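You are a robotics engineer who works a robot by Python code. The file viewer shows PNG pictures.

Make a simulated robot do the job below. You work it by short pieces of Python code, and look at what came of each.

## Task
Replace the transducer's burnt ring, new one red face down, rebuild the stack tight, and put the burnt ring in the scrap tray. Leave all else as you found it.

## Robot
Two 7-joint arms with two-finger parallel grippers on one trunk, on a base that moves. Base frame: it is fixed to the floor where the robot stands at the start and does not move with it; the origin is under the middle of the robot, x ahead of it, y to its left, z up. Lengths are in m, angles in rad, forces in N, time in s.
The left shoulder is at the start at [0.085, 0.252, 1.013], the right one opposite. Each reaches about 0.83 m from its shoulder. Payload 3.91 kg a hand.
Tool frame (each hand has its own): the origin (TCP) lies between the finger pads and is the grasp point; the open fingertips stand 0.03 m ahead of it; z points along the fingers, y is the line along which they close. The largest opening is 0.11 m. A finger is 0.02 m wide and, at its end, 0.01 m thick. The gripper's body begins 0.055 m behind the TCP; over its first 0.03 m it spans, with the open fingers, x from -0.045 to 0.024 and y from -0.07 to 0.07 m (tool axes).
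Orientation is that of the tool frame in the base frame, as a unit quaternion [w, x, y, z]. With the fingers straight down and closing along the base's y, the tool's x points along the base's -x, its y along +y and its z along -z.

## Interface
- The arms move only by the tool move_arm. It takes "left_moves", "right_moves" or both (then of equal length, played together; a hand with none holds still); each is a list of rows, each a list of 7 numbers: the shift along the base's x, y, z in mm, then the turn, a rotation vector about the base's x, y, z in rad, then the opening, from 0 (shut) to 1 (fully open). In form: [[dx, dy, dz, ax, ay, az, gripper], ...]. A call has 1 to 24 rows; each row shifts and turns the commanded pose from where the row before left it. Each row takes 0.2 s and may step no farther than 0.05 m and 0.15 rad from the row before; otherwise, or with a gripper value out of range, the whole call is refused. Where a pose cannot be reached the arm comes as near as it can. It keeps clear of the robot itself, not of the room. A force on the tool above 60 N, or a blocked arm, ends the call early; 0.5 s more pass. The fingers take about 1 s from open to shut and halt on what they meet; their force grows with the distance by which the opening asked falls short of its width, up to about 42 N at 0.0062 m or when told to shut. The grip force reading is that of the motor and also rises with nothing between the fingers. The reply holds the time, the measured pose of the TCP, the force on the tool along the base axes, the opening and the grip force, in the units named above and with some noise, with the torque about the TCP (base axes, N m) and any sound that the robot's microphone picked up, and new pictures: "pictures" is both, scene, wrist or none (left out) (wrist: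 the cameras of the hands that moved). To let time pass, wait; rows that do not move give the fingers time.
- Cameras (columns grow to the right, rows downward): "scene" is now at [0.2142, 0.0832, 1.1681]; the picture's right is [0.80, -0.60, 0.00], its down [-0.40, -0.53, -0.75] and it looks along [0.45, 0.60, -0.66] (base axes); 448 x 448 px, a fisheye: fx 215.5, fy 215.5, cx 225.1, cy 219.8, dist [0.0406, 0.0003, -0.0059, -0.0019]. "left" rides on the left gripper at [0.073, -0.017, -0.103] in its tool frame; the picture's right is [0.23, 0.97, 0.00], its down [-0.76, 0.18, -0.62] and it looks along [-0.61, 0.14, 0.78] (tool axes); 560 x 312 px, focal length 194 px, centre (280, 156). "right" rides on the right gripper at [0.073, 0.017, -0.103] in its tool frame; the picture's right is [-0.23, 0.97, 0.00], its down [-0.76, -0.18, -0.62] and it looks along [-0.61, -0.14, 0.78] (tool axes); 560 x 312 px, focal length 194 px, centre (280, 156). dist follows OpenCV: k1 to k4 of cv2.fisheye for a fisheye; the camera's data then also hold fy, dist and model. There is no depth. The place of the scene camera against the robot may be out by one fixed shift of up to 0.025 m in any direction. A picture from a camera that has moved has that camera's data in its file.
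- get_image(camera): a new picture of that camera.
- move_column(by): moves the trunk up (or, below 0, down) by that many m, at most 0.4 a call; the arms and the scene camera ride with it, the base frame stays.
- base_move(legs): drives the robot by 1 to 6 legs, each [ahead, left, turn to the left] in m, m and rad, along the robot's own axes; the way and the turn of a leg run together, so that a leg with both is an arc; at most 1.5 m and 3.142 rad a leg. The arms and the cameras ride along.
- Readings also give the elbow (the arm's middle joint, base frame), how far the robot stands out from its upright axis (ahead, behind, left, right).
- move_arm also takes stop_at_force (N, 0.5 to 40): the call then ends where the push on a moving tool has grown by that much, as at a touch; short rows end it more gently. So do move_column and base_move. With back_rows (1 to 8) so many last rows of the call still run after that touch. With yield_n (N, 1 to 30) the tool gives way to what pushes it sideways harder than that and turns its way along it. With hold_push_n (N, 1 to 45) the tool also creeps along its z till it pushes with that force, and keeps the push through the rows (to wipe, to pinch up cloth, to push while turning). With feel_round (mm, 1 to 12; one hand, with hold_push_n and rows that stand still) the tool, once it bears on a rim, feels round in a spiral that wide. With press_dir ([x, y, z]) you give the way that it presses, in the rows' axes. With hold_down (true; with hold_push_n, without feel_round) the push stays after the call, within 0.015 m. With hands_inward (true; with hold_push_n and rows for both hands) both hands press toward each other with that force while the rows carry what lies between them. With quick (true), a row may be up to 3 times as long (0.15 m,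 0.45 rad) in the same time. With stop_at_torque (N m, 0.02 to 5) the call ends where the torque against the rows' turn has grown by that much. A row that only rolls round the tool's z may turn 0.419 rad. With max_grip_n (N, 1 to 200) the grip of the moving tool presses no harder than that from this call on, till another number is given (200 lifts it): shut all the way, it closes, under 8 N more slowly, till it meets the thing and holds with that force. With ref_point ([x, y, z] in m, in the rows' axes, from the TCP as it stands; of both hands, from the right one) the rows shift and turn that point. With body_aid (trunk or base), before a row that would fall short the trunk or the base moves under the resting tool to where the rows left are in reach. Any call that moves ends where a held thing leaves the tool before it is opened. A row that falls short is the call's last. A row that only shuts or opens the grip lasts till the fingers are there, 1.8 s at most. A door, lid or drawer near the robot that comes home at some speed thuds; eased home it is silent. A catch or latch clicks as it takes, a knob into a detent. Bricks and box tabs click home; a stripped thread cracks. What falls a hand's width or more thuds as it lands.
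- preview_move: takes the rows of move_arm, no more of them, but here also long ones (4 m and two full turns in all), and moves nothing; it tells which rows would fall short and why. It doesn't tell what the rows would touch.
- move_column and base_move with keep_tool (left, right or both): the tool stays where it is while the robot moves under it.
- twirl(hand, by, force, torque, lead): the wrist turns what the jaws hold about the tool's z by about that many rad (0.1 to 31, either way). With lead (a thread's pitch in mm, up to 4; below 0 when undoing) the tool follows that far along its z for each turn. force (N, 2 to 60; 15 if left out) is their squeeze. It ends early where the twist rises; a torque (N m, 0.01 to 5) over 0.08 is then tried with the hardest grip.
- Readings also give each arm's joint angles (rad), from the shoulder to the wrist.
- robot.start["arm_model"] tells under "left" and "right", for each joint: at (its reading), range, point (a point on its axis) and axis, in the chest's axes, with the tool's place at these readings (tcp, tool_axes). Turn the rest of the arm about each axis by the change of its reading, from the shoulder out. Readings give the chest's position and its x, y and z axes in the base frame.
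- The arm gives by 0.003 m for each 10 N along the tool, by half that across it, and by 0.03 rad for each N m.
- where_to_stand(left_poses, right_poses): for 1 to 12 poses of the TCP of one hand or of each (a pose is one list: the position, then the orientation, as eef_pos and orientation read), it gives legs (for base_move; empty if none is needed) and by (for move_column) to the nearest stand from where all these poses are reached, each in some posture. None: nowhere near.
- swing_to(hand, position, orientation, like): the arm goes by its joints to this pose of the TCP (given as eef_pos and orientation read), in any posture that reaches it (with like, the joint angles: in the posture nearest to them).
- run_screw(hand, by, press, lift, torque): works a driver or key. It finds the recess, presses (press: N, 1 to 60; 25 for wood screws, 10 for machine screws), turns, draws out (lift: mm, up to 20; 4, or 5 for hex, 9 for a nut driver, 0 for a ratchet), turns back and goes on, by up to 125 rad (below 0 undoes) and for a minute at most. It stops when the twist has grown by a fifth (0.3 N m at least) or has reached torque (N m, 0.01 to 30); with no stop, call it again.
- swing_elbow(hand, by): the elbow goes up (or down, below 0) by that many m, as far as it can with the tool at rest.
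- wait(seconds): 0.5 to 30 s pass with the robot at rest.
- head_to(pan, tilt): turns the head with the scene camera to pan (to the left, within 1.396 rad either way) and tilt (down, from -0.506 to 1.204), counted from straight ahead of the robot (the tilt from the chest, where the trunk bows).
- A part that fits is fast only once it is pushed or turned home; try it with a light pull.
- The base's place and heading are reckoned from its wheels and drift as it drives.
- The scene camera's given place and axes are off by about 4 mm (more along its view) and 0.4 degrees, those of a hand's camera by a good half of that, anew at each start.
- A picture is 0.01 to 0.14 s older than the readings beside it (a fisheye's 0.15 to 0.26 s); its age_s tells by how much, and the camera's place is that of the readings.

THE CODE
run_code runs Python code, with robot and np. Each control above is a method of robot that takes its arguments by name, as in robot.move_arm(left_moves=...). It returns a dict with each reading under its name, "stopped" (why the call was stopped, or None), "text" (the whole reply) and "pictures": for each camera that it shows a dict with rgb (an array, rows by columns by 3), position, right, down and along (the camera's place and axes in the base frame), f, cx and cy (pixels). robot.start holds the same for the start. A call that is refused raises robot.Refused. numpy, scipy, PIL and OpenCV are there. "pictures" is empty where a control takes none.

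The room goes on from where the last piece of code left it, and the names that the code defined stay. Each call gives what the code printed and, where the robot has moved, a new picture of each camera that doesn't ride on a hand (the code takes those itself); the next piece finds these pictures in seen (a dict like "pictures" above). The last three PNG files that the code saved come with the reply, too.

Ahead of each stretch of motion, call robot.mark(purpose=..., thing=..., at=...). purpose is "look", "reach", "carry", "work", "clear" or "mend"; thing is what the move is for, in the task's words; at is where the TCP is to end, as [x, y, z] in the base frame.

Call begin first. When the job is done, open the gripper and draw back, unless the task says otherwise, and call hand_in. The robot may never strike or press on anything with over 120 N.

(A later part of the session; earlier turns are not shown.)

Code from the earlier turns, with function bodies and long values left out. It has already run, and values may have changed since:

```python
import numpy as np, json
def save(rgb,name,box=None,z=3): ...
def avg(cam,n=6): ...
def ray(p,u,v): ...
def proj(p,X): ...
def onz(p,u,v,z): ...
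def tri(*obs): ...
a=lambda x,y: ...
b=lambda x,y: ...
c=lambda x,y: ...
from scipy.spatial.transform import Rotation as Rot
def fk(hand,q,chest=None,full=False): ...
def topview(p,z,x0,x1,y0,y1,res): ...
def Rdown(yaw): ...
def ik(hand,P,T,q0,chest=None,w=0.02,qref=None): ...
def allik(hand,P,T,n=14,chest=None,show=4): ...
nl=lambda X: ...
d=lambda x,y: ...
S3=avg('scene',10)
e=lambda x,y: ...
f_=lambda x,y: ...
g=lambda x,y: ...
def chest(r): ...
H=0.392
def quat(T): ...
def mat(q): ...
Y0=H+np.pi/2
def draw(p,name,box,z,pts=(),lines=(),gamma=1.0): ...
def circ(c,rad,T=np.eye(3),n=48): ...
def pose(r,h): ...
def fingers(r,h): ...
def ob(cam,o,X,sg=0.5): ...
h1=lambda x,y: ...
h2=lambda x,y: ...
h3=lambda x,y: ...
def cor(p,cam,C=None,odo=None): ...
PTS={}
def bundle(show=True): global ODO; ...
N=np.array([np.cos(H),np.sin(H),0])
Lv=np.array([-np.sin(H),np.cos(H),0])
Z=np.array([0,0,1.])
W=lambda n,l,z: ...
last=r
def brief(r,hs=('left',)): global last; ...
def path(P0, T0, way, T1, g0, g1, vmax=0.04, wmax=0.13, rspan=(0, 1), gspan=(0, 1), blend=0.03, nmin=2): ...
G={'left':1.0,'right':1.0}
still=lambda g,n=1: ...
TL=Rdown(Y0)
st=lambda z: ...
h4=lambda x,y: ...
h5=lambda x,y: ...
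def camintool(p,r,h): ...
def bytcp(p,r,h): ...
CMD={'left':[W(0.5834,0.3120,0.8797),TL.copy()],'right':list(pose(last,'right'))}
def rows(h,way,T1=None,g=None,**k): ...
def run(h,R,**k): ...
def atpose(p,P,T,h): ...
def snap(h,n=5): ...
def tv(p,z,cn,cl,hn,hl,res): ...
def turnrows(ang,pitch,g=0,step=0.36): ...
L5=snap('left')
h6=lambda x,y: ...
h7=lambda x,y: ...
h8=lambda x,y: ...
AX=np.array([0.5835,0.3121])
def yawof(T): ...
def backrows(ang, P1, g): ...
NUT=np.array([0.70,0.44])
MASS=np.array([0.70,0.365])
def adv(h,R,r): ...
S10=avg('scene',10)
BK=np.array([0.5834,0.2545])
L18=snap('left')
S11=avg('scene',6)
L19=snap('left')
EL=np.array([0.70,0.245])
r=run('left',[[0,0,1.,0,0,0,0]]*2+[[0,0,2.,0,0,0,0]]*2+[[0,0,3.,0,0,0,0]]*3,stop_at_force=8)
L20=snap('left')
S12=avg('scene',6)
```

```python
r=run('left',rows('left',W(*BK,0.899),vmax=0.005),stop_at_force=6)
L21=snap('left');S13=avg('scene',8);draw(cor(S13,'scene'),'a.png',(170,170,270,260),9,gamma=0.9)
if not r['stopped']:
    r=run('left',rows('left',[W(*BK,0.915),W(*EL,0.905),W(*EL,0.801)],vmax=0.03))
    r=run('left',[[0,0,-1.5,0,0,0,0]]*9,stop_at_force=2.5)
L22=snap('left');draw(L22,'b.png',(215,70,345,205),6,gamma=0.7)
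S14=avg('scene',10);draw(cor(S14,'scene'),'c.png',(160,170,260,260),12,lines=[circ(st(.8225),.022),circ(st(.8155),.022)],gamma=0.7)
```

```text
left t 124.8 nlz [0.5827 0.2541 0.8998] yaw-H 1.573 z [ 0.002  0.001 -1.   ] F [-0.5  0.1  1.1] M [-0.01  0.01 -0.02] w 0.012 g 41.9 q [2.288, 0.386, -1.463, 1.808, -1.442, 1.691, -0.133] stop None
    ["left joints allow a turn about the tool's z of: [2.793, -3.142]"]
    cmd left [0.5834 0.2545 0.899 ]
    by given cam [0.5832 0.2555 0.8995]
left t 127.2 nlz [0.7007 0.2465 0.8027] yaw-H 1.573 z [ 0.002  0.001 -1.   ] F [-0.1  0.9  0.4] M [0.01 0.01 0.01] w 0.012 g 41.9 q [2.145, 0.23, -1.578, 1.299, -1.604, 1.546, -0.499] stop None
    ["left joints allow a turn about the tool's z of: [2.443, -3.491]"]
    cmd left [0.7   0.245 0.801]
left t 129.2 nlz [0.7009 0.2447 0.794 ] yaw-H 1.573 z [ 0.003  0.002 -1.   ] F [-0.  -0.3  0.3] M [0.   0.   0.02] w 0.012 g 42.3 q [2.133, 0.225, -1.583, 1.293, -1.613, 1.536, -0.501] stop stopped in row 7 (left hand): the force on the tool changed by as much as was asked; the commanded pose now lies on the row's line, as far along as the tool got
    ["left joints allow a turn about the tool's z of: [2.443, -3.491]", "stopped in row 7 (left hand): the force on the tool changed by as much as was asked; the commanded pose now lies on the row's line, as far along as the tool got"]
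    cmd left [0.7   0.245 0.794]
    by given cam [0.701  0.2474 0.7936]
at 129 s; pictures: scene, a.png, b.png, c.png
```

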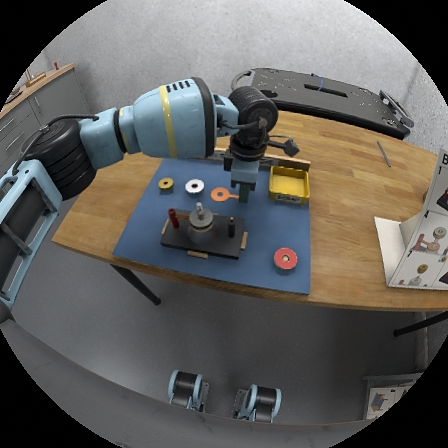

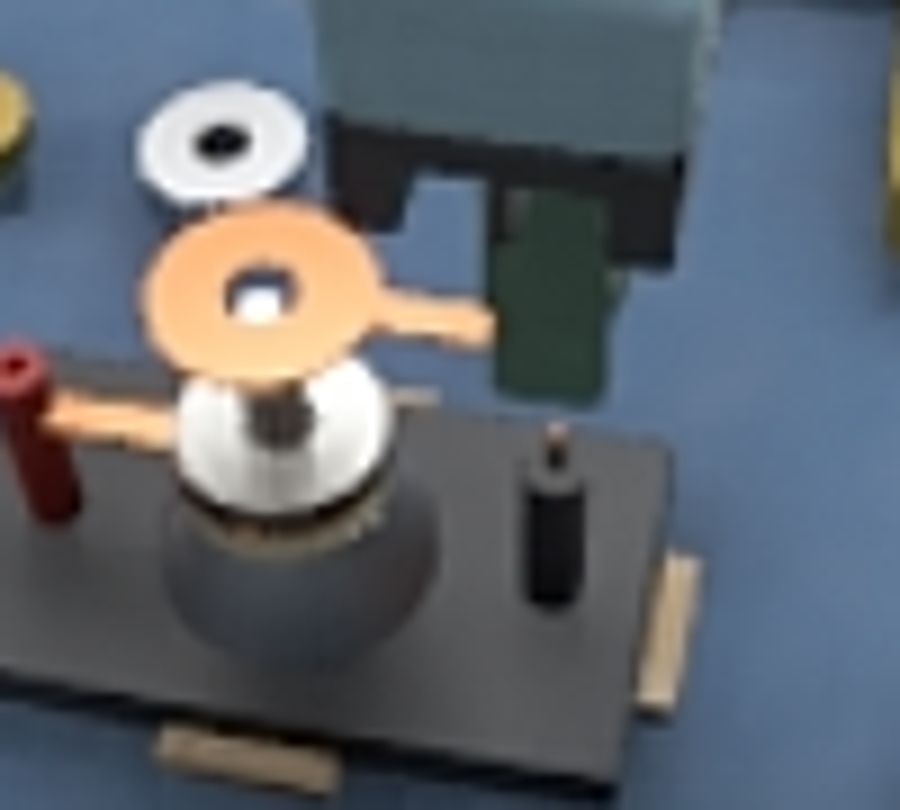

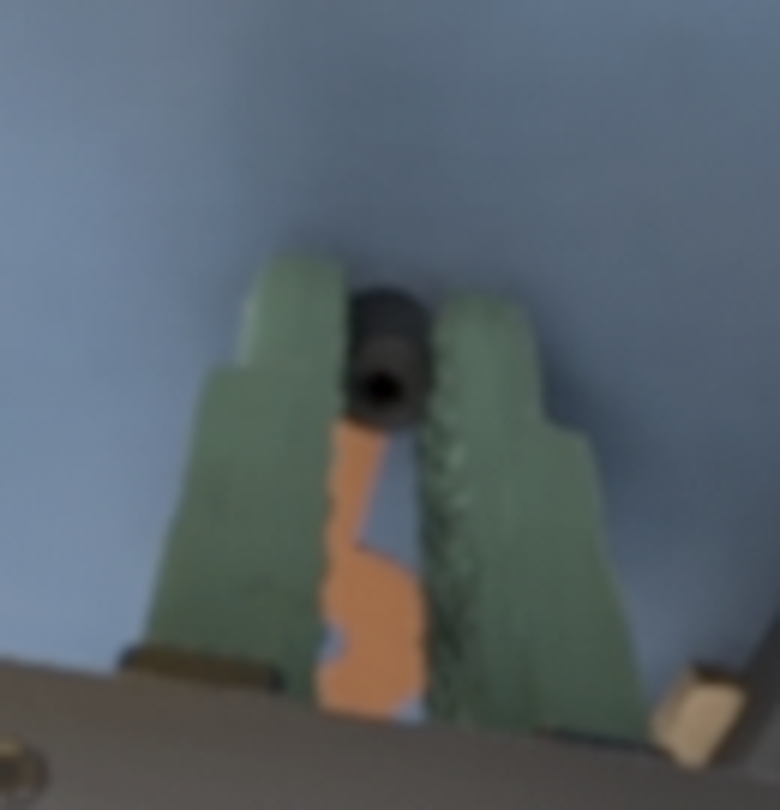

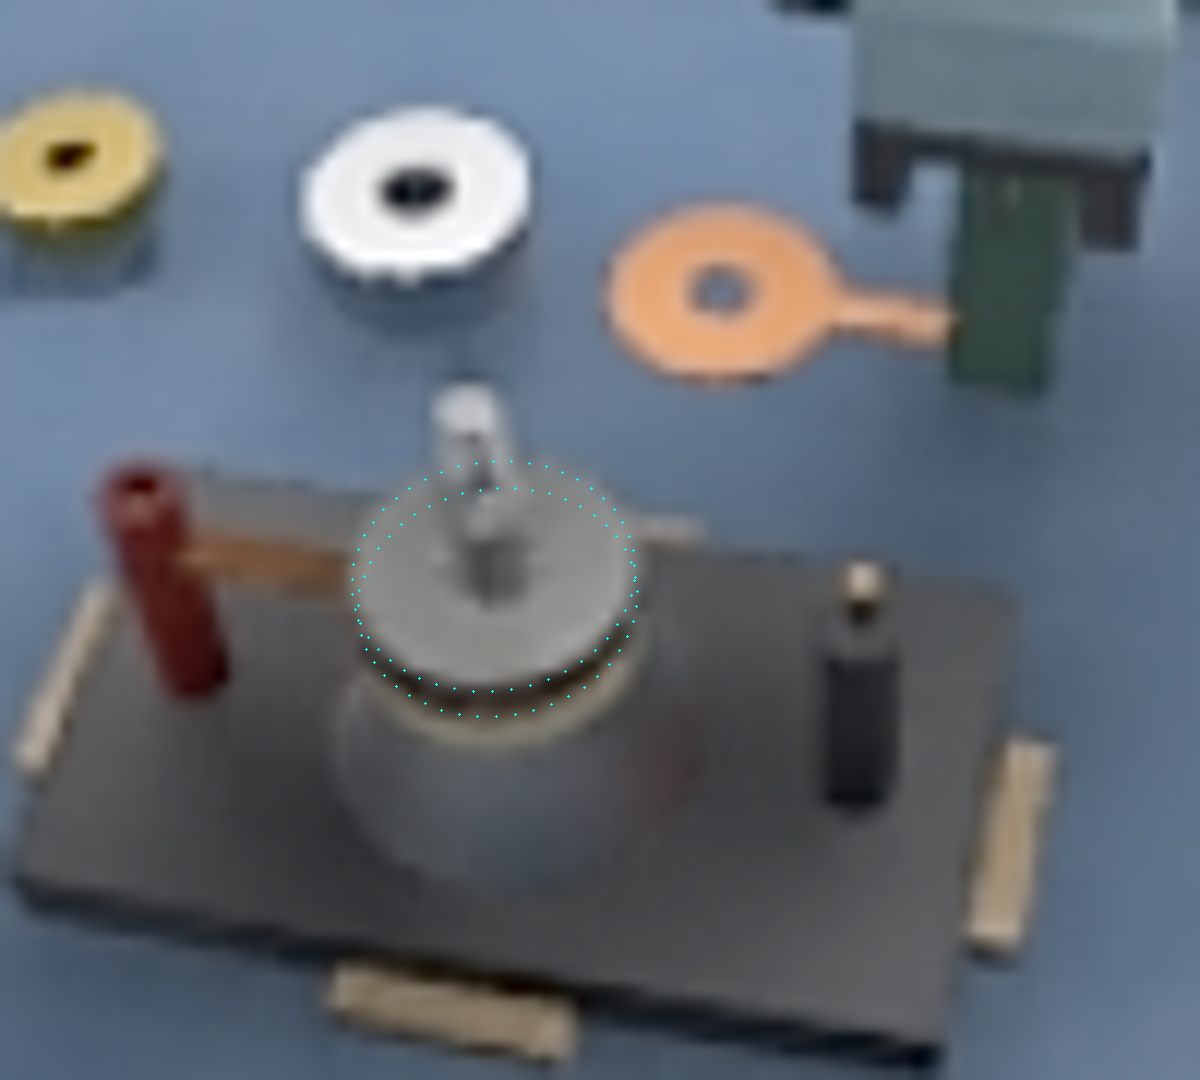

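```python
CMD['left'][0]=W(*EL,0.7930);ELZ=0.7933
robot.mark(purpose='clear',thing='black electrode of the stack',at=list(W(*EL,0.85)))
r=run('left',still(0.3))
L23=snap('left')
robot.mark(purpose='reach',thing='burnt ring',at=list(W(*AX,0.8484)))
r=run('left',rows('left',[W(*EL,0.89),W(*AX,0.925),W(*AX,0.858)],TL,0.55,gspan=(.1,.6),vmax=0.04))
L24=snap('left');draw(cor(L24,'left'),'a.png',(200,0,360,200),6,pts=[PTS[k] for k in('nut','red','clN')]+[W(*BK,.834)],lines=[circ(st(.8234),.022),circ(st(.8164),.022)],gamma=0.7)
S15=avg('scene',6);draw(cor(S15,'scene'),'b.png',(160,170,260,260),10,pts=[PTS[k] for k in('black','red')],lines=fingers(r,'left'),gamma=0.7)
draw(L23,'c.png',(215,70,345,205),5,gamma=0.7)
```

```text
left t 129.8 nlz [0.7009 0.2447 0.7939] yaw-H 1.573 z [ 0.003  0.002 -1.   ] F [ 0.2 -0.5  0.8] M [-0.01  0.    0.04] w 0.033 g 0.1 q [2.133, 0.225, -1.583, 1.293, -1.613, 1.536, -0.501] stop None
    ['left_mean force: [0.42, -0.23, 0.14]', 'right_mean force: [0.04, 0.09, 0.04]', "left joints allow a turn about the tool's z of: [2.443, -3.491]"]
    cmd left [0.7   0.245 0.793]
    by given cam [0.701  0.2474 0.7936]
left t 132.0 nlz [0.5832 0.3122 0.8597] yaw-H 1.573 z [ 0.004  0.001 -1.   ] F [0.3 0.8 0.3] M [ 0.   -0.02  0.  ] w 0.059 g 0.0 q [2.204, 0.559, -1.499, 1.929, -1.525, 1.642, -0.197] stop None
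    ["left joints allow a turn about the tool's z of: [2.793, -3.142]"]
    cmd left [0.5835 0.3121 0.858 ]
    by given cam [0.5834 0.3121 0.8589]
at 132 s; pictures: scene, a.png, b.png, c.png
```

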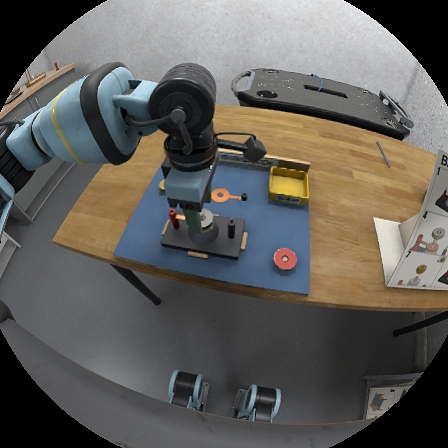

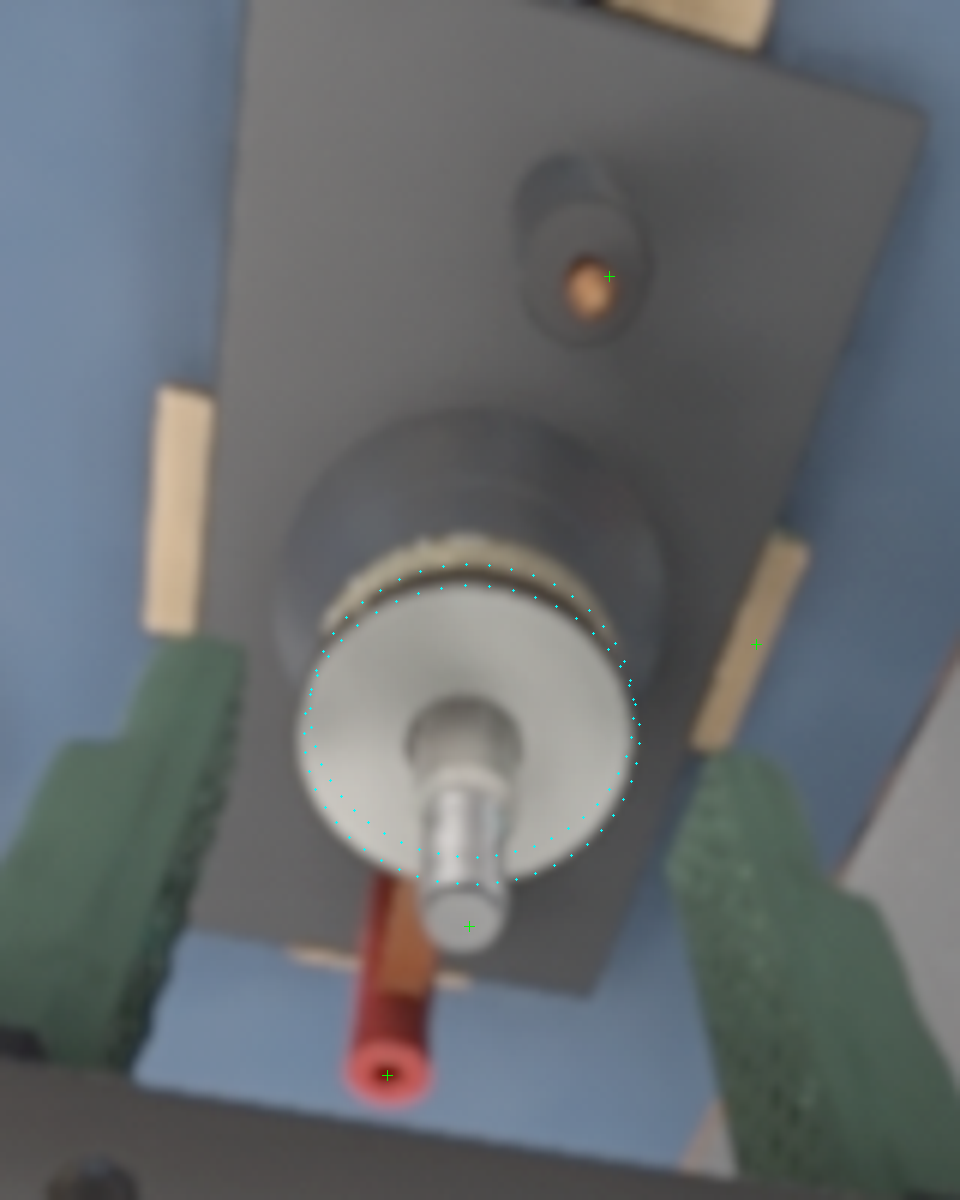

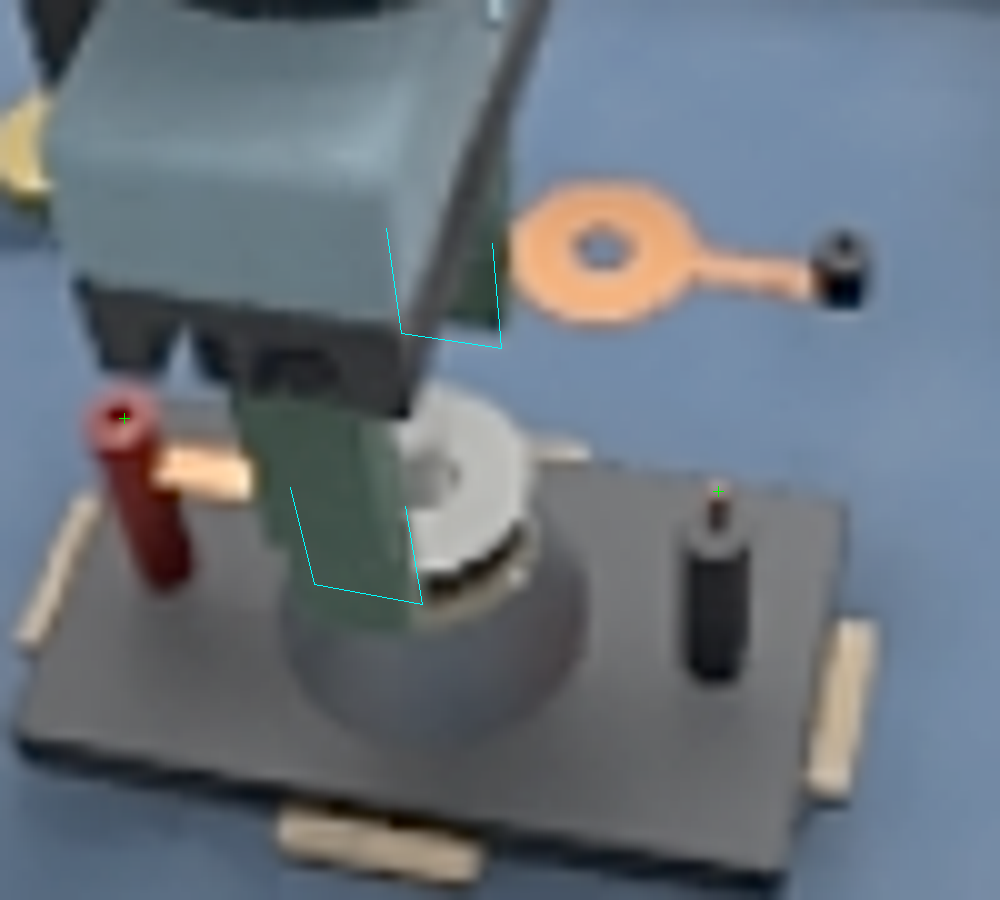

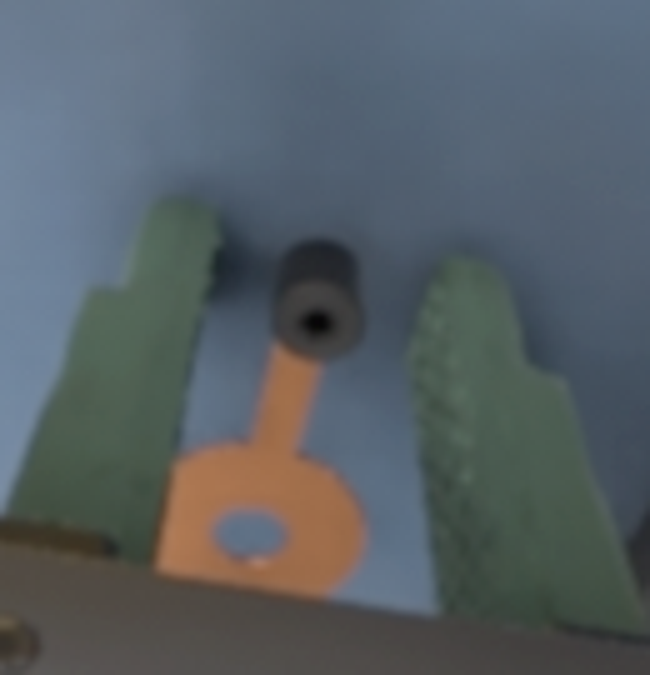

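```python
CMD['left'][0]+=W(-0.0004,0,0.0007)
r=run('left',rows('left',W(*AX,0.8484),TL,0.47,vmax=0.006)+still(0),max_grip_n=20)
L25=snap('left');draw(cor(L25,'left'),'a.png',(200,0,360,200),5,lines=[circ(st(.8234),.022)],gamma=0.7)
TR=np.array([0.752,0.143])
robot.mark(purpose='carry',thing='burnt ring',at=list(W(*TR,0.796)))
r=run('left',[[0,0,1.,0,0,0,0]]*2+[[0,0,2.,0,0,0,0]]*2+[[0,0,3.,0,0,0,0]]*1,stop_at_force=6)
L26=snap('left');draw(cor(L26,'left'),'b.png',(200,0,360,200),5,pts=[PTS[k] for k in('red','clN')],gamma=0.7)
S16=avg('scene',6);draw(cor(S16,'scene'),'c.png',(160,170,260,260),9,pts=[PTS[k] for k in('black','red')],gamma=0.7)
```

```text
left t 133.9 nlz [0.5836 0.3115 0.8481] yaw-H 1.573 z [ 0.004  0.001 -1.   ] F [ 0.3 -0.2 -0.4] M [-0.01 -0.01  0.02] w 0.0432 g 20.4 q [2.187, 0.562, -1.51, 1.929, -1.546, 1.628, -0.202] stop None
    ["left joints allow a turn about the tool's z of: [2.793, -3.142]"]
    cmd left [0.5835 0.3121 0.8484]
    by given cam [0.584  0.3138 0.8496]
left t 135.3 nlz [0.5842 0.3126 0.8582] yaw-H 1.573 z [ 0.003  0.002 -1.   ] F [-0.6  2.2 -1.3] M [0.03 0.05 0.02] w 0.0432 g 20.2 q [2.201, 0.559, -1.497, 1.925, -1.529, 1.644, -0.202] stop None
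    ["left joints allow a turn about the tool's z of: [2.793, -3.142]"]
    cmd left [0.5835 0.3121 0.8574]
    by given cam [0.5843 0.3136 0.8581]
at 135 s; pictures: scene, a.png, b.png, c.png
```

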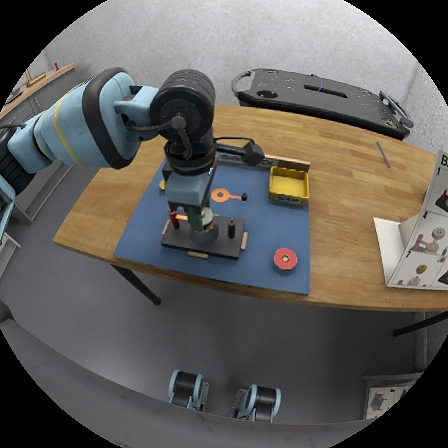

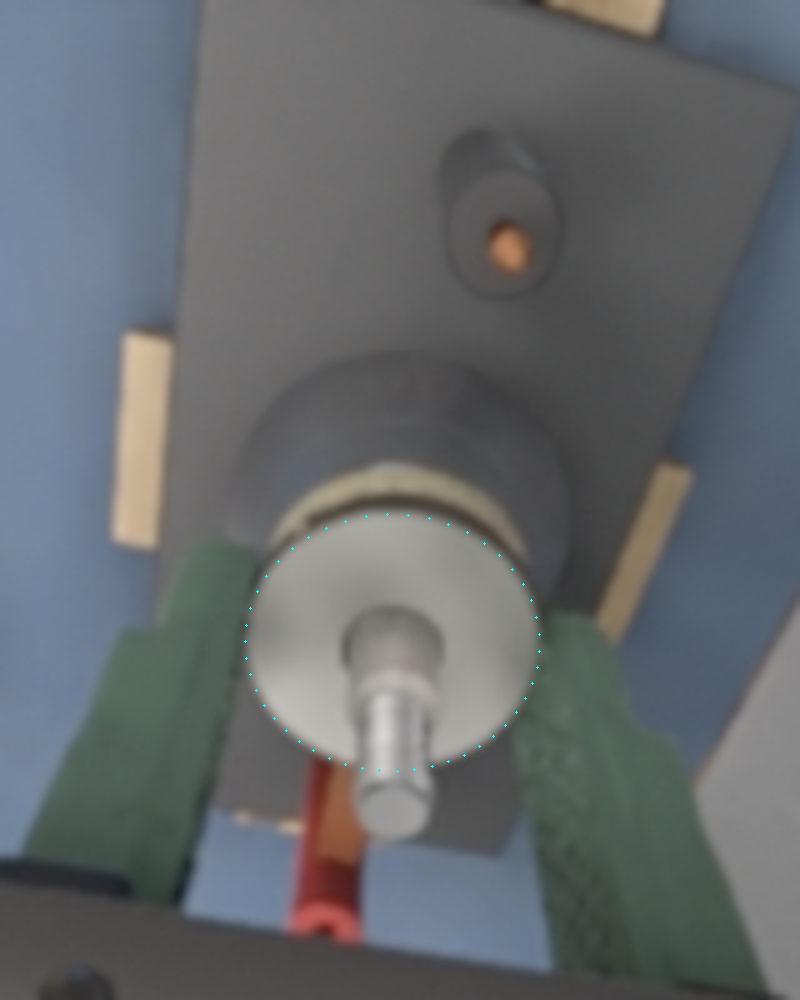

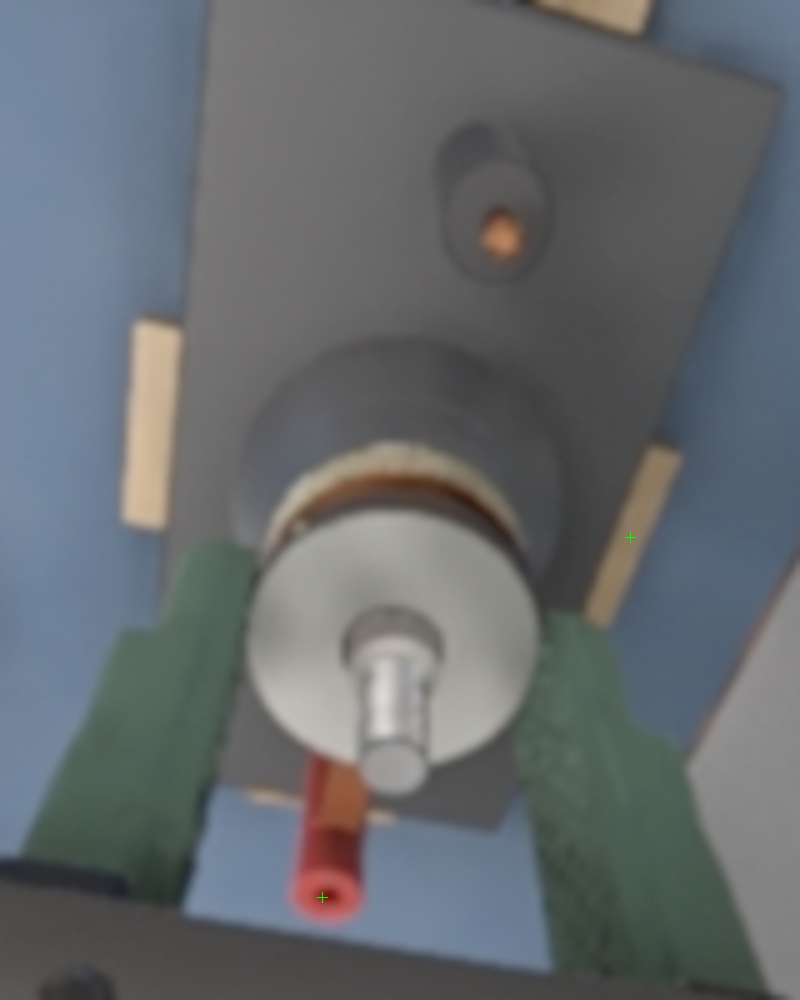

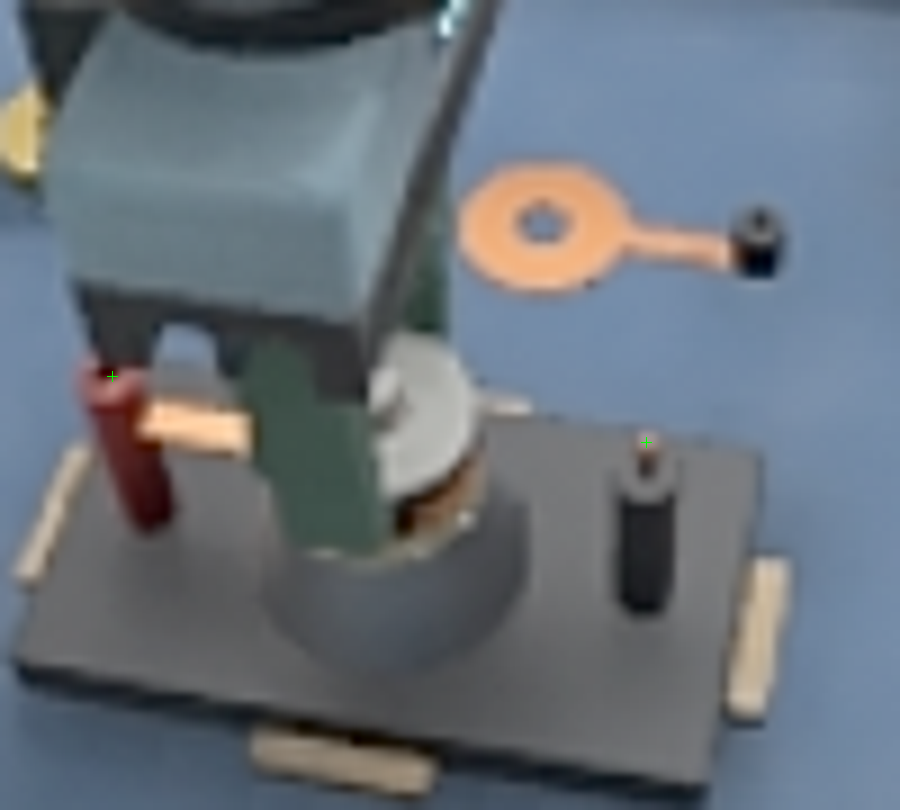

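```python
r=run('left',rows('left',W(AX[0],AX[1]+0.0002,0.897),vmax=0.005),stop_at_force=6)
L27=snap('left');draw(cor(L27,'left'),'a.png',(200,0,360,200),5,pts=[PTS[k] for k in('red','clN')],gamma=0.7)
S17=avg('scene',8);Sc=cor(S17,'scene')
tc=[nl(onz(cor(S3,'scene'),*o[1:],0.791)) for o in(f_(113,262),f_(433,305),f_(425,92),f_(132,50))];print(tc,np.mean(tc,0))
draw(Sc,'b.png',(160,150,330,290),7,pts=[PTS['ring'],W(*TR,.763),W(*TR,.791)],lines=[circ(PTS['ring'],.022)],gamma=0.8)
CH=chest(r)
print(robot.preview_move(left_moves=rows('left',[W(*AX,0.915),W(*TR,0.90),W(*TR,0.797)]))['text'])
allik('left',W(*TR,0.797),TL,chest=CH)
def Tz(z,x):
    z=np.array(z,float);z/=np.linalg.norm(z);x=np.array(x,float);x=x-z*(x@z);x/=np.linalg.norm(x);return np.stack([x,np.cross(z,x),z],1)
for hp in ([0.56,0.20,0.98],):
  for nm,x in(('up',Z),('near',-N),('far',N),('down',-Z)):
    print(hp,'L cam',nm);allik('left',W(*hp)+Lv*.028,Tz(-Lv,x),chest=CH,n=8,show=2)
    print(hp,'R cam',nm);allik('right',W(*hp)-Lv*.028,Tz(Lv,x),chest=CH,n=8,show=2)
for yaw in(0,-1.57,3.14):
    print('ring',yaw);allik('right',PTS['ring']+Z*.025,Rdown(H+yaw),chest=CH,n=8,show=2)
```

```text
left t 137.8 nlz [0.5839 0.3125 0.8966] yaw-H 1.573 z [ 0.004  0.001 -1.   ] F [ 0.1  0.5 -0.5] M [0.   0.   0.01] w 0.0432 g 20.6 q [2.258, 0.552, -1.447, 1.906, -1.456, 1.703, -0.204] stop None
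    ["left joints allow a turn about the tool's z of: [2.793, -3.142]"]
    cmd left [0.5835 0.3123 0.897 ]
    by given cam [0.5848 0.3128 0.8973]
[array([0.7035, 0.19  , 0.791 ]), array([0.7084, 0.0959, 0.791 ]), array([0.8029, 0.0931, 0.791 ]), array([0.7981, 0.1901, 0.791 ])] [0.7532 0.1423 0.791 ]
left hand would fall short: row 8 (row 8: the arm would meet the robot's body; short by 0.022 m and 0.0 rad; the last pose is in reach with the trunk moved by -0.2 m; with body_aid the robot looks for a place from which the rows are in reach)
    0.07 [ 2.15 -0.33 -1.65  0.38 -1.52  1.51 -0.86] [0.34 0.49 1.  ]
    0.01 [ 1.97 -0.39 -0.73  0.39  0.64 -1.69  2.2 ] [0.34 0.47 0.98]
[0.56, 0.2, 0.98] L cam up
    0.41 [ 1.3   0.56 -0.58  2.11  1.87 -0.83  2.51] [0.13 0.72 0.81]
    0.41 [ 2.5   0.82 -2.08  2.11 -2.34 -0.48  0.77] [0.14 0.79 1.08]
[0.56, 0.2, 0.98] R cam up
    0.4 [ 1.44  0.72 -0.78  2.11 -1.06  0.65 -0.76] [ 0.47 -0.08  0.85]
    0.4 [ 1.3   0.58 -0.58  2.11  1.9  -0.83  2.5 ] [ 0.45 -0.05  0.81]
[0.56, 0.2, 0.98] L cam near
    0.41 [ 1.24  0.46 -0.48  2.11  1.79 -0.95  0.98] [0.14 0.7  0.79]
    0.41 [ 1.35  0.62 -0.65  2.11 -1.21  0.76 -2.23] [0.13 0.74 0.82]
[0.56, 0.2, 0.98] R cam near
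    0.4 [ 1.34  0.63 -0.63  2.11 -1.2   0.78 -2.24] [ 0.46 -0.06  0.82]
    0.4 [ 1.23  0.48 -0.46  2.11  1.8  -0.96  0.97] [ 0.43 -0.03  0.79]
[0.56, 0.2, 0.98] L cam far
    0.41 [ 1.72  0.84 -1.13  2.11 -0.71  0.45  0.53] [0.12 0.79 0.92]
    0.41 [ 1.19  0.36 -0.38  2.11  1.71 -1.07 -2.13] [0.15 0.67 0.77]
[0.56, 0.2, 0.98] R cam far
    0.4 [ 1.69  0.85 -1.1   2.11 -0.71  0.47  0.54] [ 0.49 -0.1   0.92]
    0.4 [ 1.18  0.36 -0.36  2.11  1.72 -1.09 -2.14] [0.42 0.   0.76]
[0.56, 0.2, 0.98] L cam down
    0.41 [ 2.07  0.89 -1.55  2.11 -0.04  0.36  1.51] [0.13 0.81 0.99]
    0.41 [ 1.21  0.4  -0.42  2.11  1.74 -1.02 -0.57] [0.14 0.68 0.77]
[0.56, 0.2, 0.98] R cam down
    0.4 [ 2.04  0.91 -1.53  2.11 -0.08  0.37  1.54] [ 0.5  -0.11  0.99]
    0.4 [ 1.2   0.41 -0.4   2.11  1.75 -1.03 -0.58] [ 0.42 -0.01  0.77]
ring 0
    0.01 [ 1.68  0.34 -1.09  1.96  1.21 -2.    1.42] [0.5  0.06 0.87]
ring -1.57
    0.34 [ 2.01  0.43 -1.46  1.96 -1.7   1.67 -0.06] [0.53 0.04 0.97]
    0.01 [ 1.68  0.34 -1.09  1.96  1.21 -2.    2.99] [0.5  0.06 0.87]
ring 3.14
    0.29 [ 1.96  0.43 -1.4   1.96 -1.73  1.71  1.5 ] [0.53 0.05 0.95]
at 138 s; pictures: scene, a.png, b.png
```

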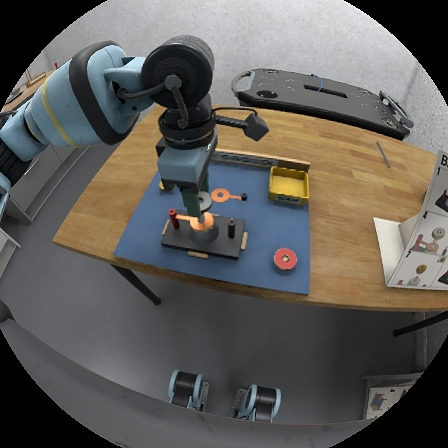

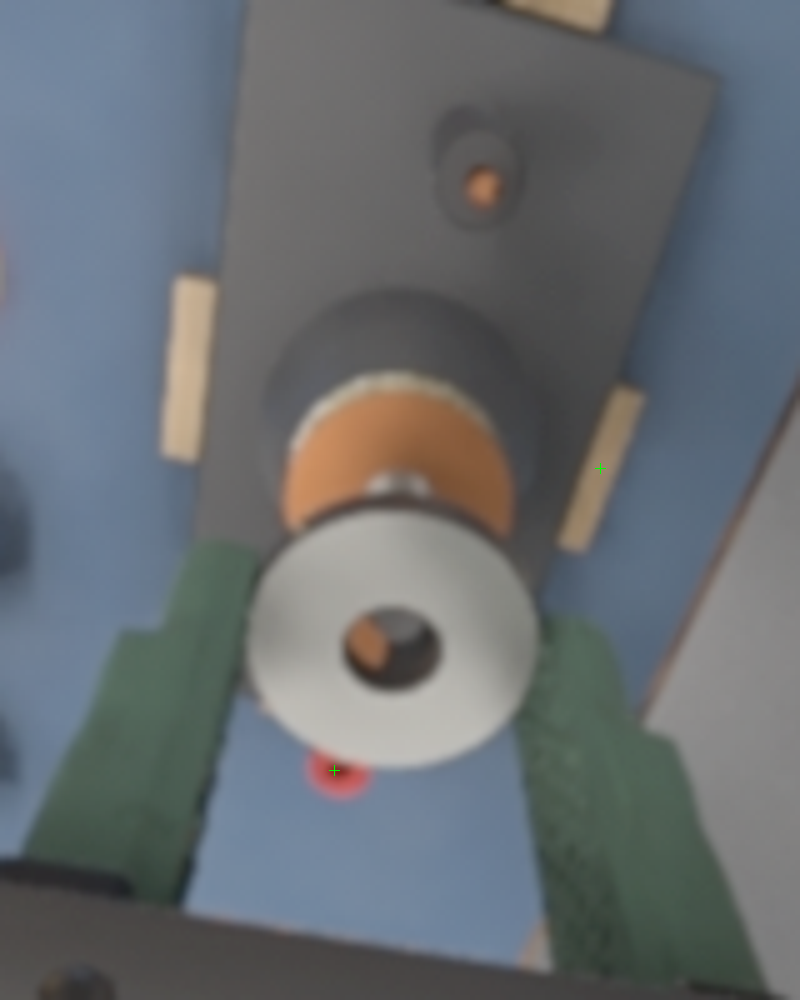

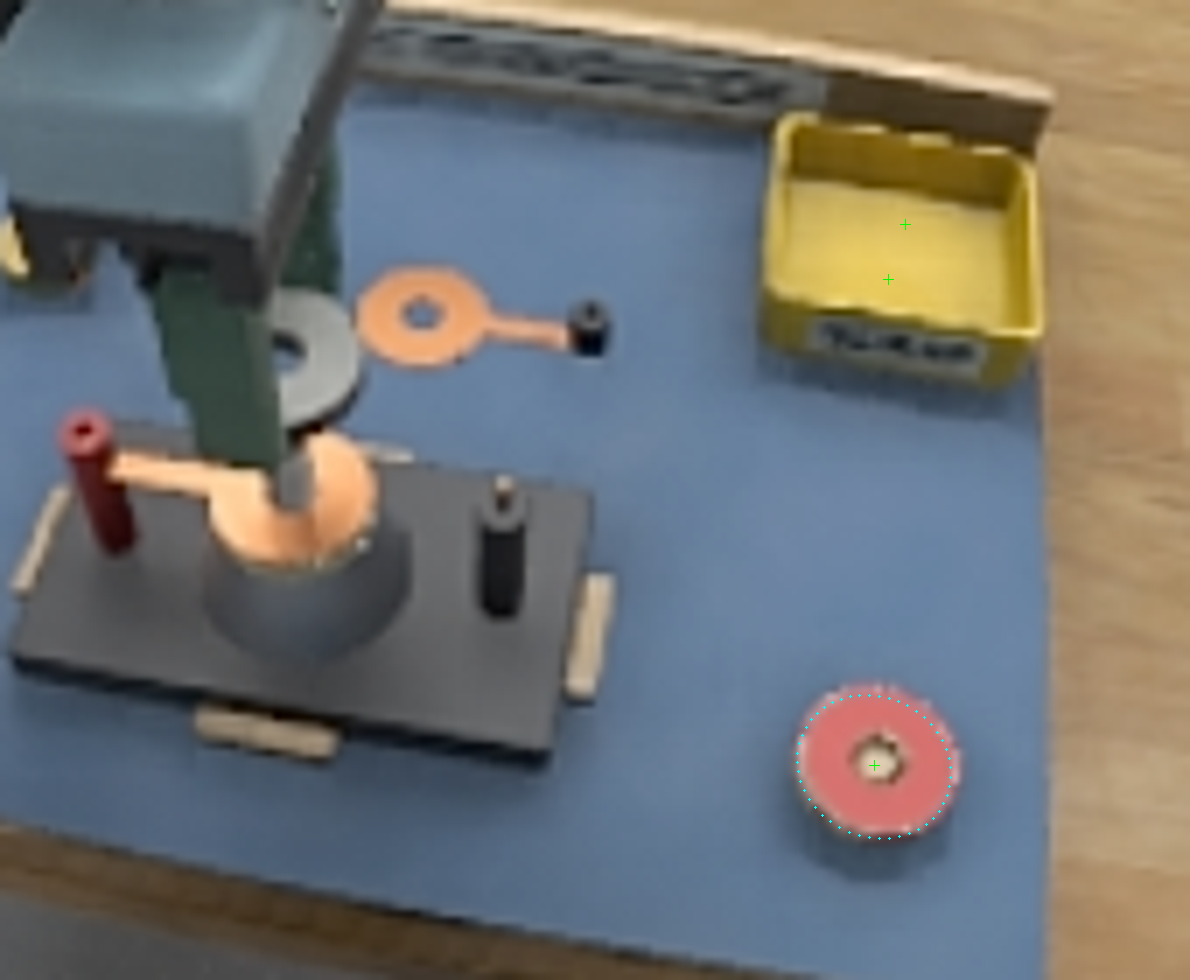

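```python
def tilted(yaw,t):
    T=Rdown(yaw);return Rot.from_rotvec(np.cross(T[:,2],T[:,0])*t).as_matrix()@T
for tr in ([0.748,0.149],):
  for dy in (0,0.6):
    for t in(0,0.12,0.2,0.3):
        print(tr,dy,t,robot.preview_move(left_moves=rows('left',[W(*AX,0.915),W(*tr,0.89),W(*tr,0.795)],tilted(Y0+dy,t),rspan=(.08,.7)))['text'][:150])
q0=np.array(last['right_joint angles']);q1,e_,m_=ik('right',PTS['ring']+Z*.12,Rdown(H),[2.2,0.42,-1.45,1.94,-1.5,1.72,-1.6],CH)
print(q1,e_,m_)
for u in np.linspace(0,1,9):
    P,T,pts=fk('right',q0+(q1-q0)*u,CH,True);print(nl(P).round(3),nl(T[:,2]).round(2),'elbow',nl(pts[3]).round(2),'wrist',nl(pts[5]).round(2))
print(robot.preview_move(right_moves=rows('right',PTS['ring']+Z*.1))['text'])
```

```text
[0.748, 0.149] 0 0 left hand would fall short: row 8 (row 8: the arm would meet the robot's body; short by 0.005 m and 0.0 rad; another posture of the arm reaches the la
[0.748, 0.149] 0 0.12 every row is in reach
[0.748, 0.149] 0 0.2 every row is in reach
[0.748, 0.149] 0 0.3 every row is in reach
[0.748, 0.149] 0.6 0 left hand would fall short: row 8 (row 8: the arm would meet the robot's body; short by 0.006 m and 0.0 rad; another posture of the arm reaches the la
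[0.748, 0.149] 0.6 0.12 every row is in reach
[0.748, 0.149] 0.6 0.2 every row is in reach
[0.748, 0.149] 0.6 0.3 every row is in reach
[ 2.227   0.4245 -1.4086  1.9361 -1.4644  1.7245 -1.6178] 1.1406273870619971e-05 0.28265953465226223
[ 0.461 -0.116  1.064] [ 0.  0. -1.] elbow [ 0.25 -0.33  1.19] wrist [ 0.46 -0.12  1.25]
[ 0.465 -0.169  1.041] [ 0.05  0.15 -0.99] elbow [ 0.22 -0.36  1.13] wrist [ 0.46 -0.2   1.23]
[ 0.476 -0.192  1.002] [ 0.06  0.31 -0.95] elbow [ 0.21 -0.38  1.06] wrist [ 0.46 -0.25  1.18]
[ 0.498 -0.178  0.96 ] [ 0.04  0.44 -0.9 ] elbow [ 0.24 -0.38  1.  ] wrist [ 0.49 -0.26  1.13]
[ 0.527 -0.131  0.928] [-0.02  0.52 -0.86] elbow [ 0.29 -0.36  0.95] wrist [ 0.53 -0.23  1.09]
[ 0.551 -0.06   0.911] [-0.1   0.51 -0.85] elbow [ 0.36 -0.33  0.93] wrist [ 0.57 -0.16  1.07]
[0.562 0.02  0.905] [-0.15  0.42 -0.89] elbow [ 0.42 -0.28  0.94] wrist [ 0.59 -0.06  1.08]
[0.559 0.092 0.902] [-0.13  0.24 -0.96] elbow [ 0.48 -0.22  0.98] wrist [0.58 0.05 1.08]
[0.553 0.143 0.895] [ 0. -0. -1.] elbow [ 0.51 -0.16  1.04] wrist [0.55 0.14 1.09]
right hand would fall short: row 9, 10, 11 (row 9: joint 2 at its end (1 is at the shoulder); short by 0.022 m and 0.0 rad; another posture of the arm reaches the last pose; with body_aid the robot looks for a place from which the rows are in reach)
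at 138 s; pictures: scene
```

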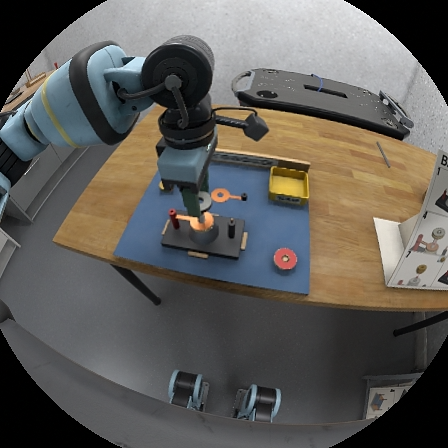

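```python
TR=np.array([0.748,0.149]);TT=tilted(Y0+0.6,0.12)
r=run('left',rows('left',[W(*AX,0.912),W(*TR,0.89),W(*TR,0.834)],TT,rspan=(.08,.8),vmax=0.04))
L28=snap('left');draw(cor(L28,'left'),'a.png',(150,0,410,200),5,pts=[W(.750,.146,.763)],lines=[circ(W(.750,.146,.763),.022),circ(W(.748,.149,.791),.041)],gamma=0.8)
```

```text
left t 140.2 nlz [0.7483 0.1487 0.8317] yaw-H 2.168 z [ 0.065 -0.094 -0.993] F [ 0.5  0.2 -0.1] M [-0.   -0.01  0.  ] w 0.0432 g 20.3 q [2.185, -0.108, -1.534, 0.794, -1.587, 1.484, -0.072] stop None
    ["left joints allow a turn about the tool's z of: [2.793, -2.967]"]
    cmd left [0.748 0.149 0.834]
    by given cam [0.7504 0.1497 0.8328]
at 140 s; pictures: scene, a.png
```

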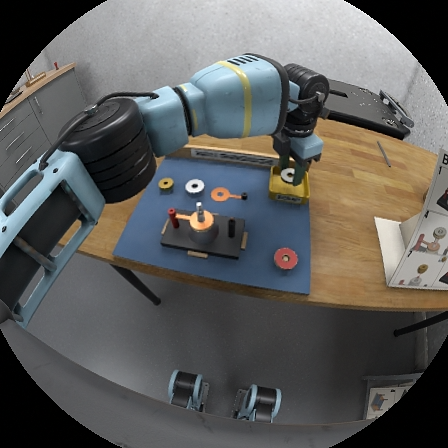

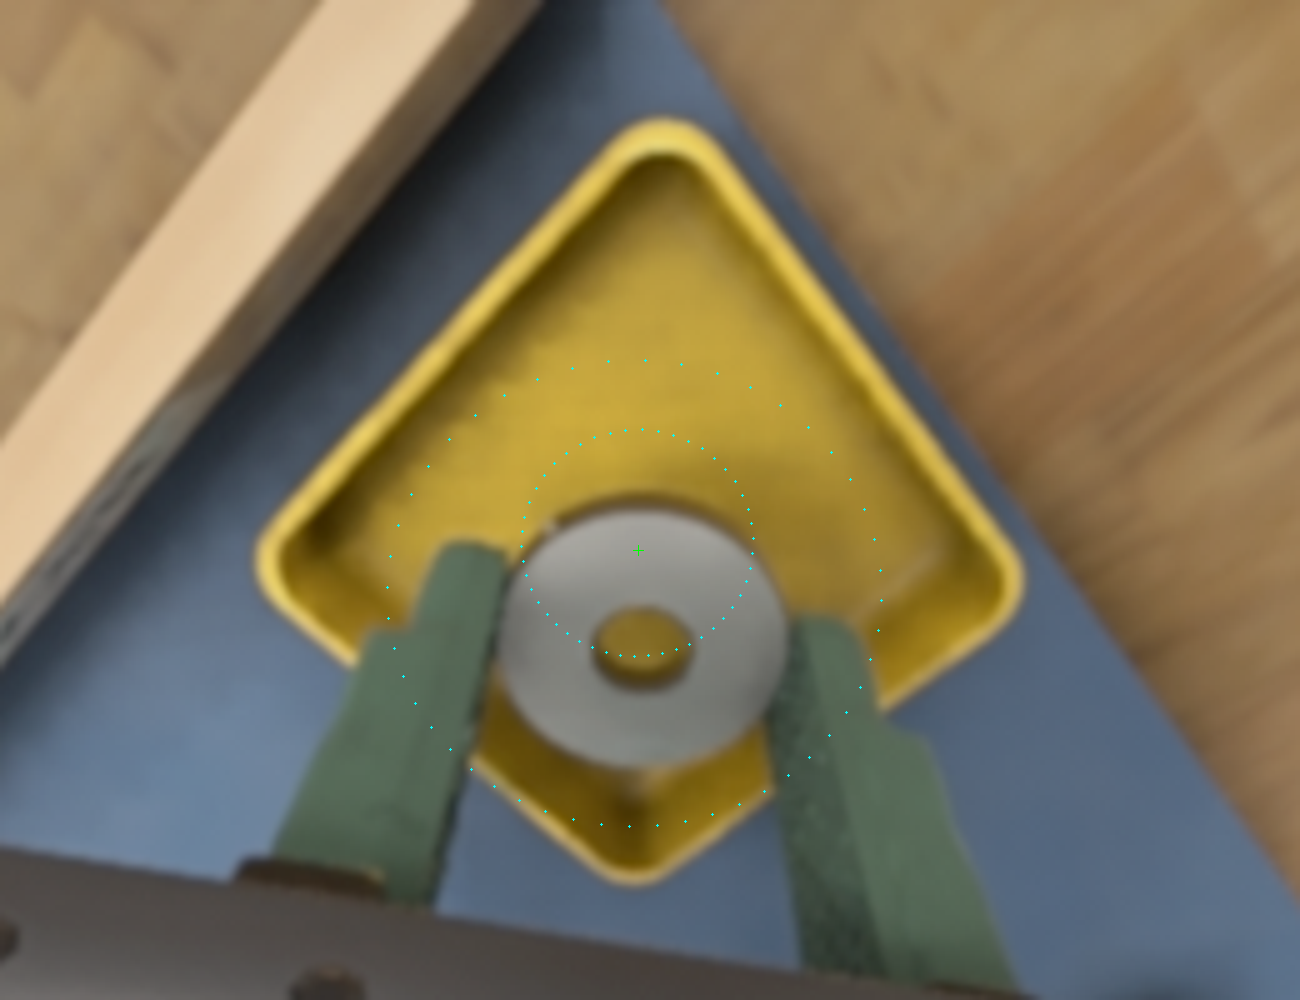

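```python
r=run('left',rows('left',W(0.749,0.147,0.805),vmax=0.015))
r=run('left',[[0,0,-1.5,0,0,0,0]]*8,stop_at_force=2.5)
L29=snap('left');draw(cor(L29,'left'),'a.png',(150,0,410,200),4,gamma=0.8)
```

```text
left t 141.0 nlz [0.7513 0.147  0.8041] yaw-H 2.168 z [ 0.065 -0.094 -0.993] F [-0.1 -0.3 -0.9] M [ 0.01  0.02 -0.02] w 0.0432 g 20.6 q [2.142, -0.119, -1.552, 0.771, -1.606, 1.443, -0.084] stop None
    ["left joints allow a turn about the tool's z of: [2.793, -2.967]"]
    cmd left [0.749 0.147 0.805]
left t 142.7 nlz [0.7496 0.1474 0.7992] yaw-H 2.168 z [ 0.064 -0.093 -0.994] F [0.3 0.8 0.1] M [0.07 0.04 0.03] w 0.0432 g 21.1 q [2.135, -0.119, -1.555, 0.775, -1.609, 1.438, -0.08] stop stopped in row 6 (left hand): the force on the tool changed by as much as was asked; the commanded pose now lies on the row's line, as far along as the tool got
    ["left joints allow a turn about the tool's z of: [2.793, -2.967]", "stopped in row 6 (left hand): the force on the tool changed by as much as was asked; the commanded pose now lies on the row's line, as far along as the tool got"]
    cmd left [0.749  0.147  0.7992]
    by given cam [0.7503 0.149  0.8009]
at 143 s; pictures: scene, a.png
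```

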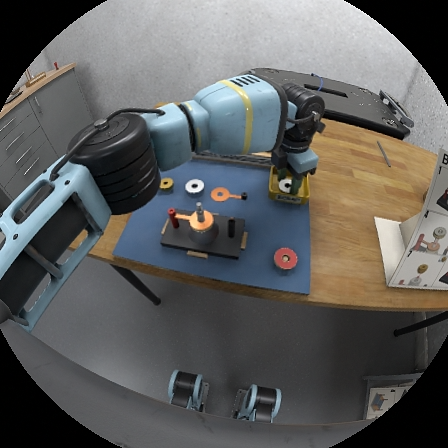

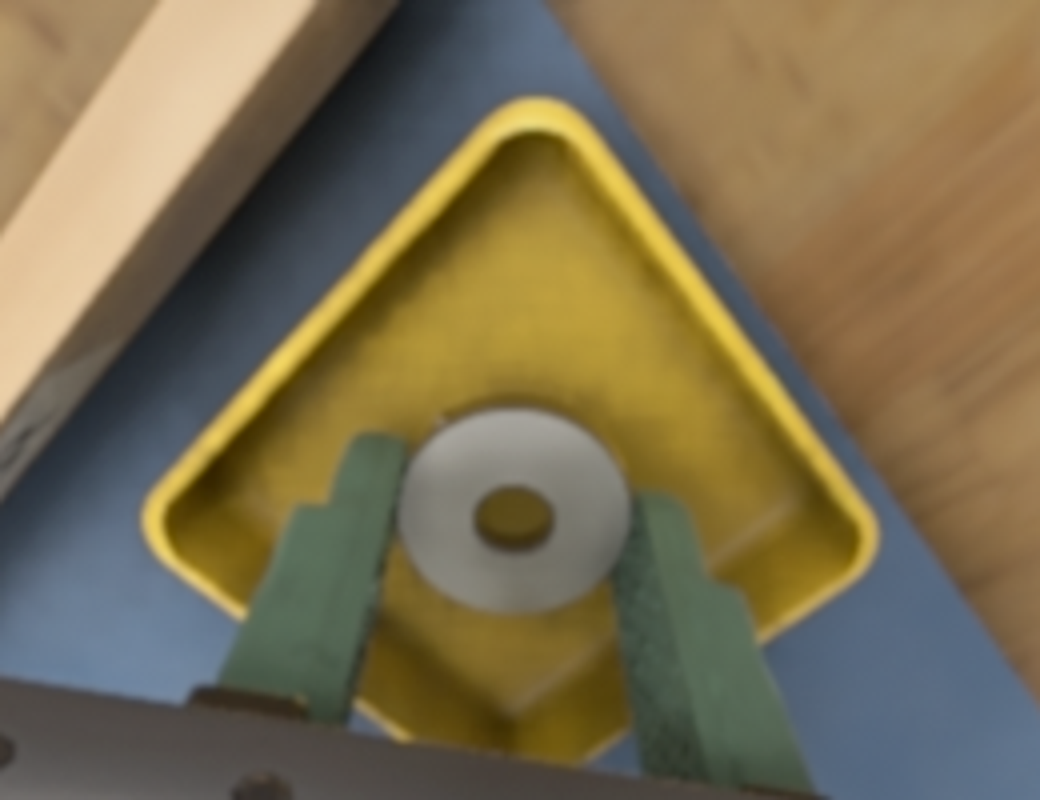

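```python
HP=W(0.54,0.225,0.98);THL=Tz(-Lv,Z);THR=Tz(Lv,-N)
robot.mark(purpose='clear',thing='burnt ring',at=list(HP+Lv*0.12))
r=run('left',still(0.5))
R=rows('left',[W(0.749,0.147,0.90),HP+Lv*0.12],THL,0.58,rspan=(.15,1),gspan=(.3,.7),vmax=0.04,blend=0.05)
pv=robot.preview_move(left_moves=R)['text'];print(pv)
if 'every row' in pv: r=run('left',R)
S18=avg('scene',6);draw(S18,'a.png',(100,60,400,320),4,gamma=0.8)
```

```text
left t 143.7 nlz [0.7496 0.1474 0.7992] yaw-H 2.168 z [ 0.064 -0.093 -0.994] F [-0.2 -0.3 -0.8] M [-0.01 -0.01  0.  ] w 0.0552 g 0.0 q [2.135, -0.119, -1.555, 0.775, -1.609, 1.438, -0.08] stop None
    ['left_mean force: [-0.03, 0.0, 0.14]', 'right_mean force: [-0.05, 0.01, 0.27]', "left joints allow a turn about the tool's z of: [2.793, -2.967]"]
    cmd left [0.749  0.147  0.7992]
every row is in reach
left t 148.2 nlz [0.5414 0.3444 0.9788] yaw-H 1.697 z [ 0.002 -1.    -0.003] F [-0.4 -0.4  0.3] M [-0.02 -0.    0.  ] w 0.0621 g 0.1 q [1.255, 1.03, -0.553, 2.155, -0.663, 0.798, -1.052] stop None
    ["left joints allow a turn about the tool's z of: [2.443, -5.236]"]
    cmd left [0.54  0.345 0.98 ]
at 148 s; pictures: scene, a.png
```

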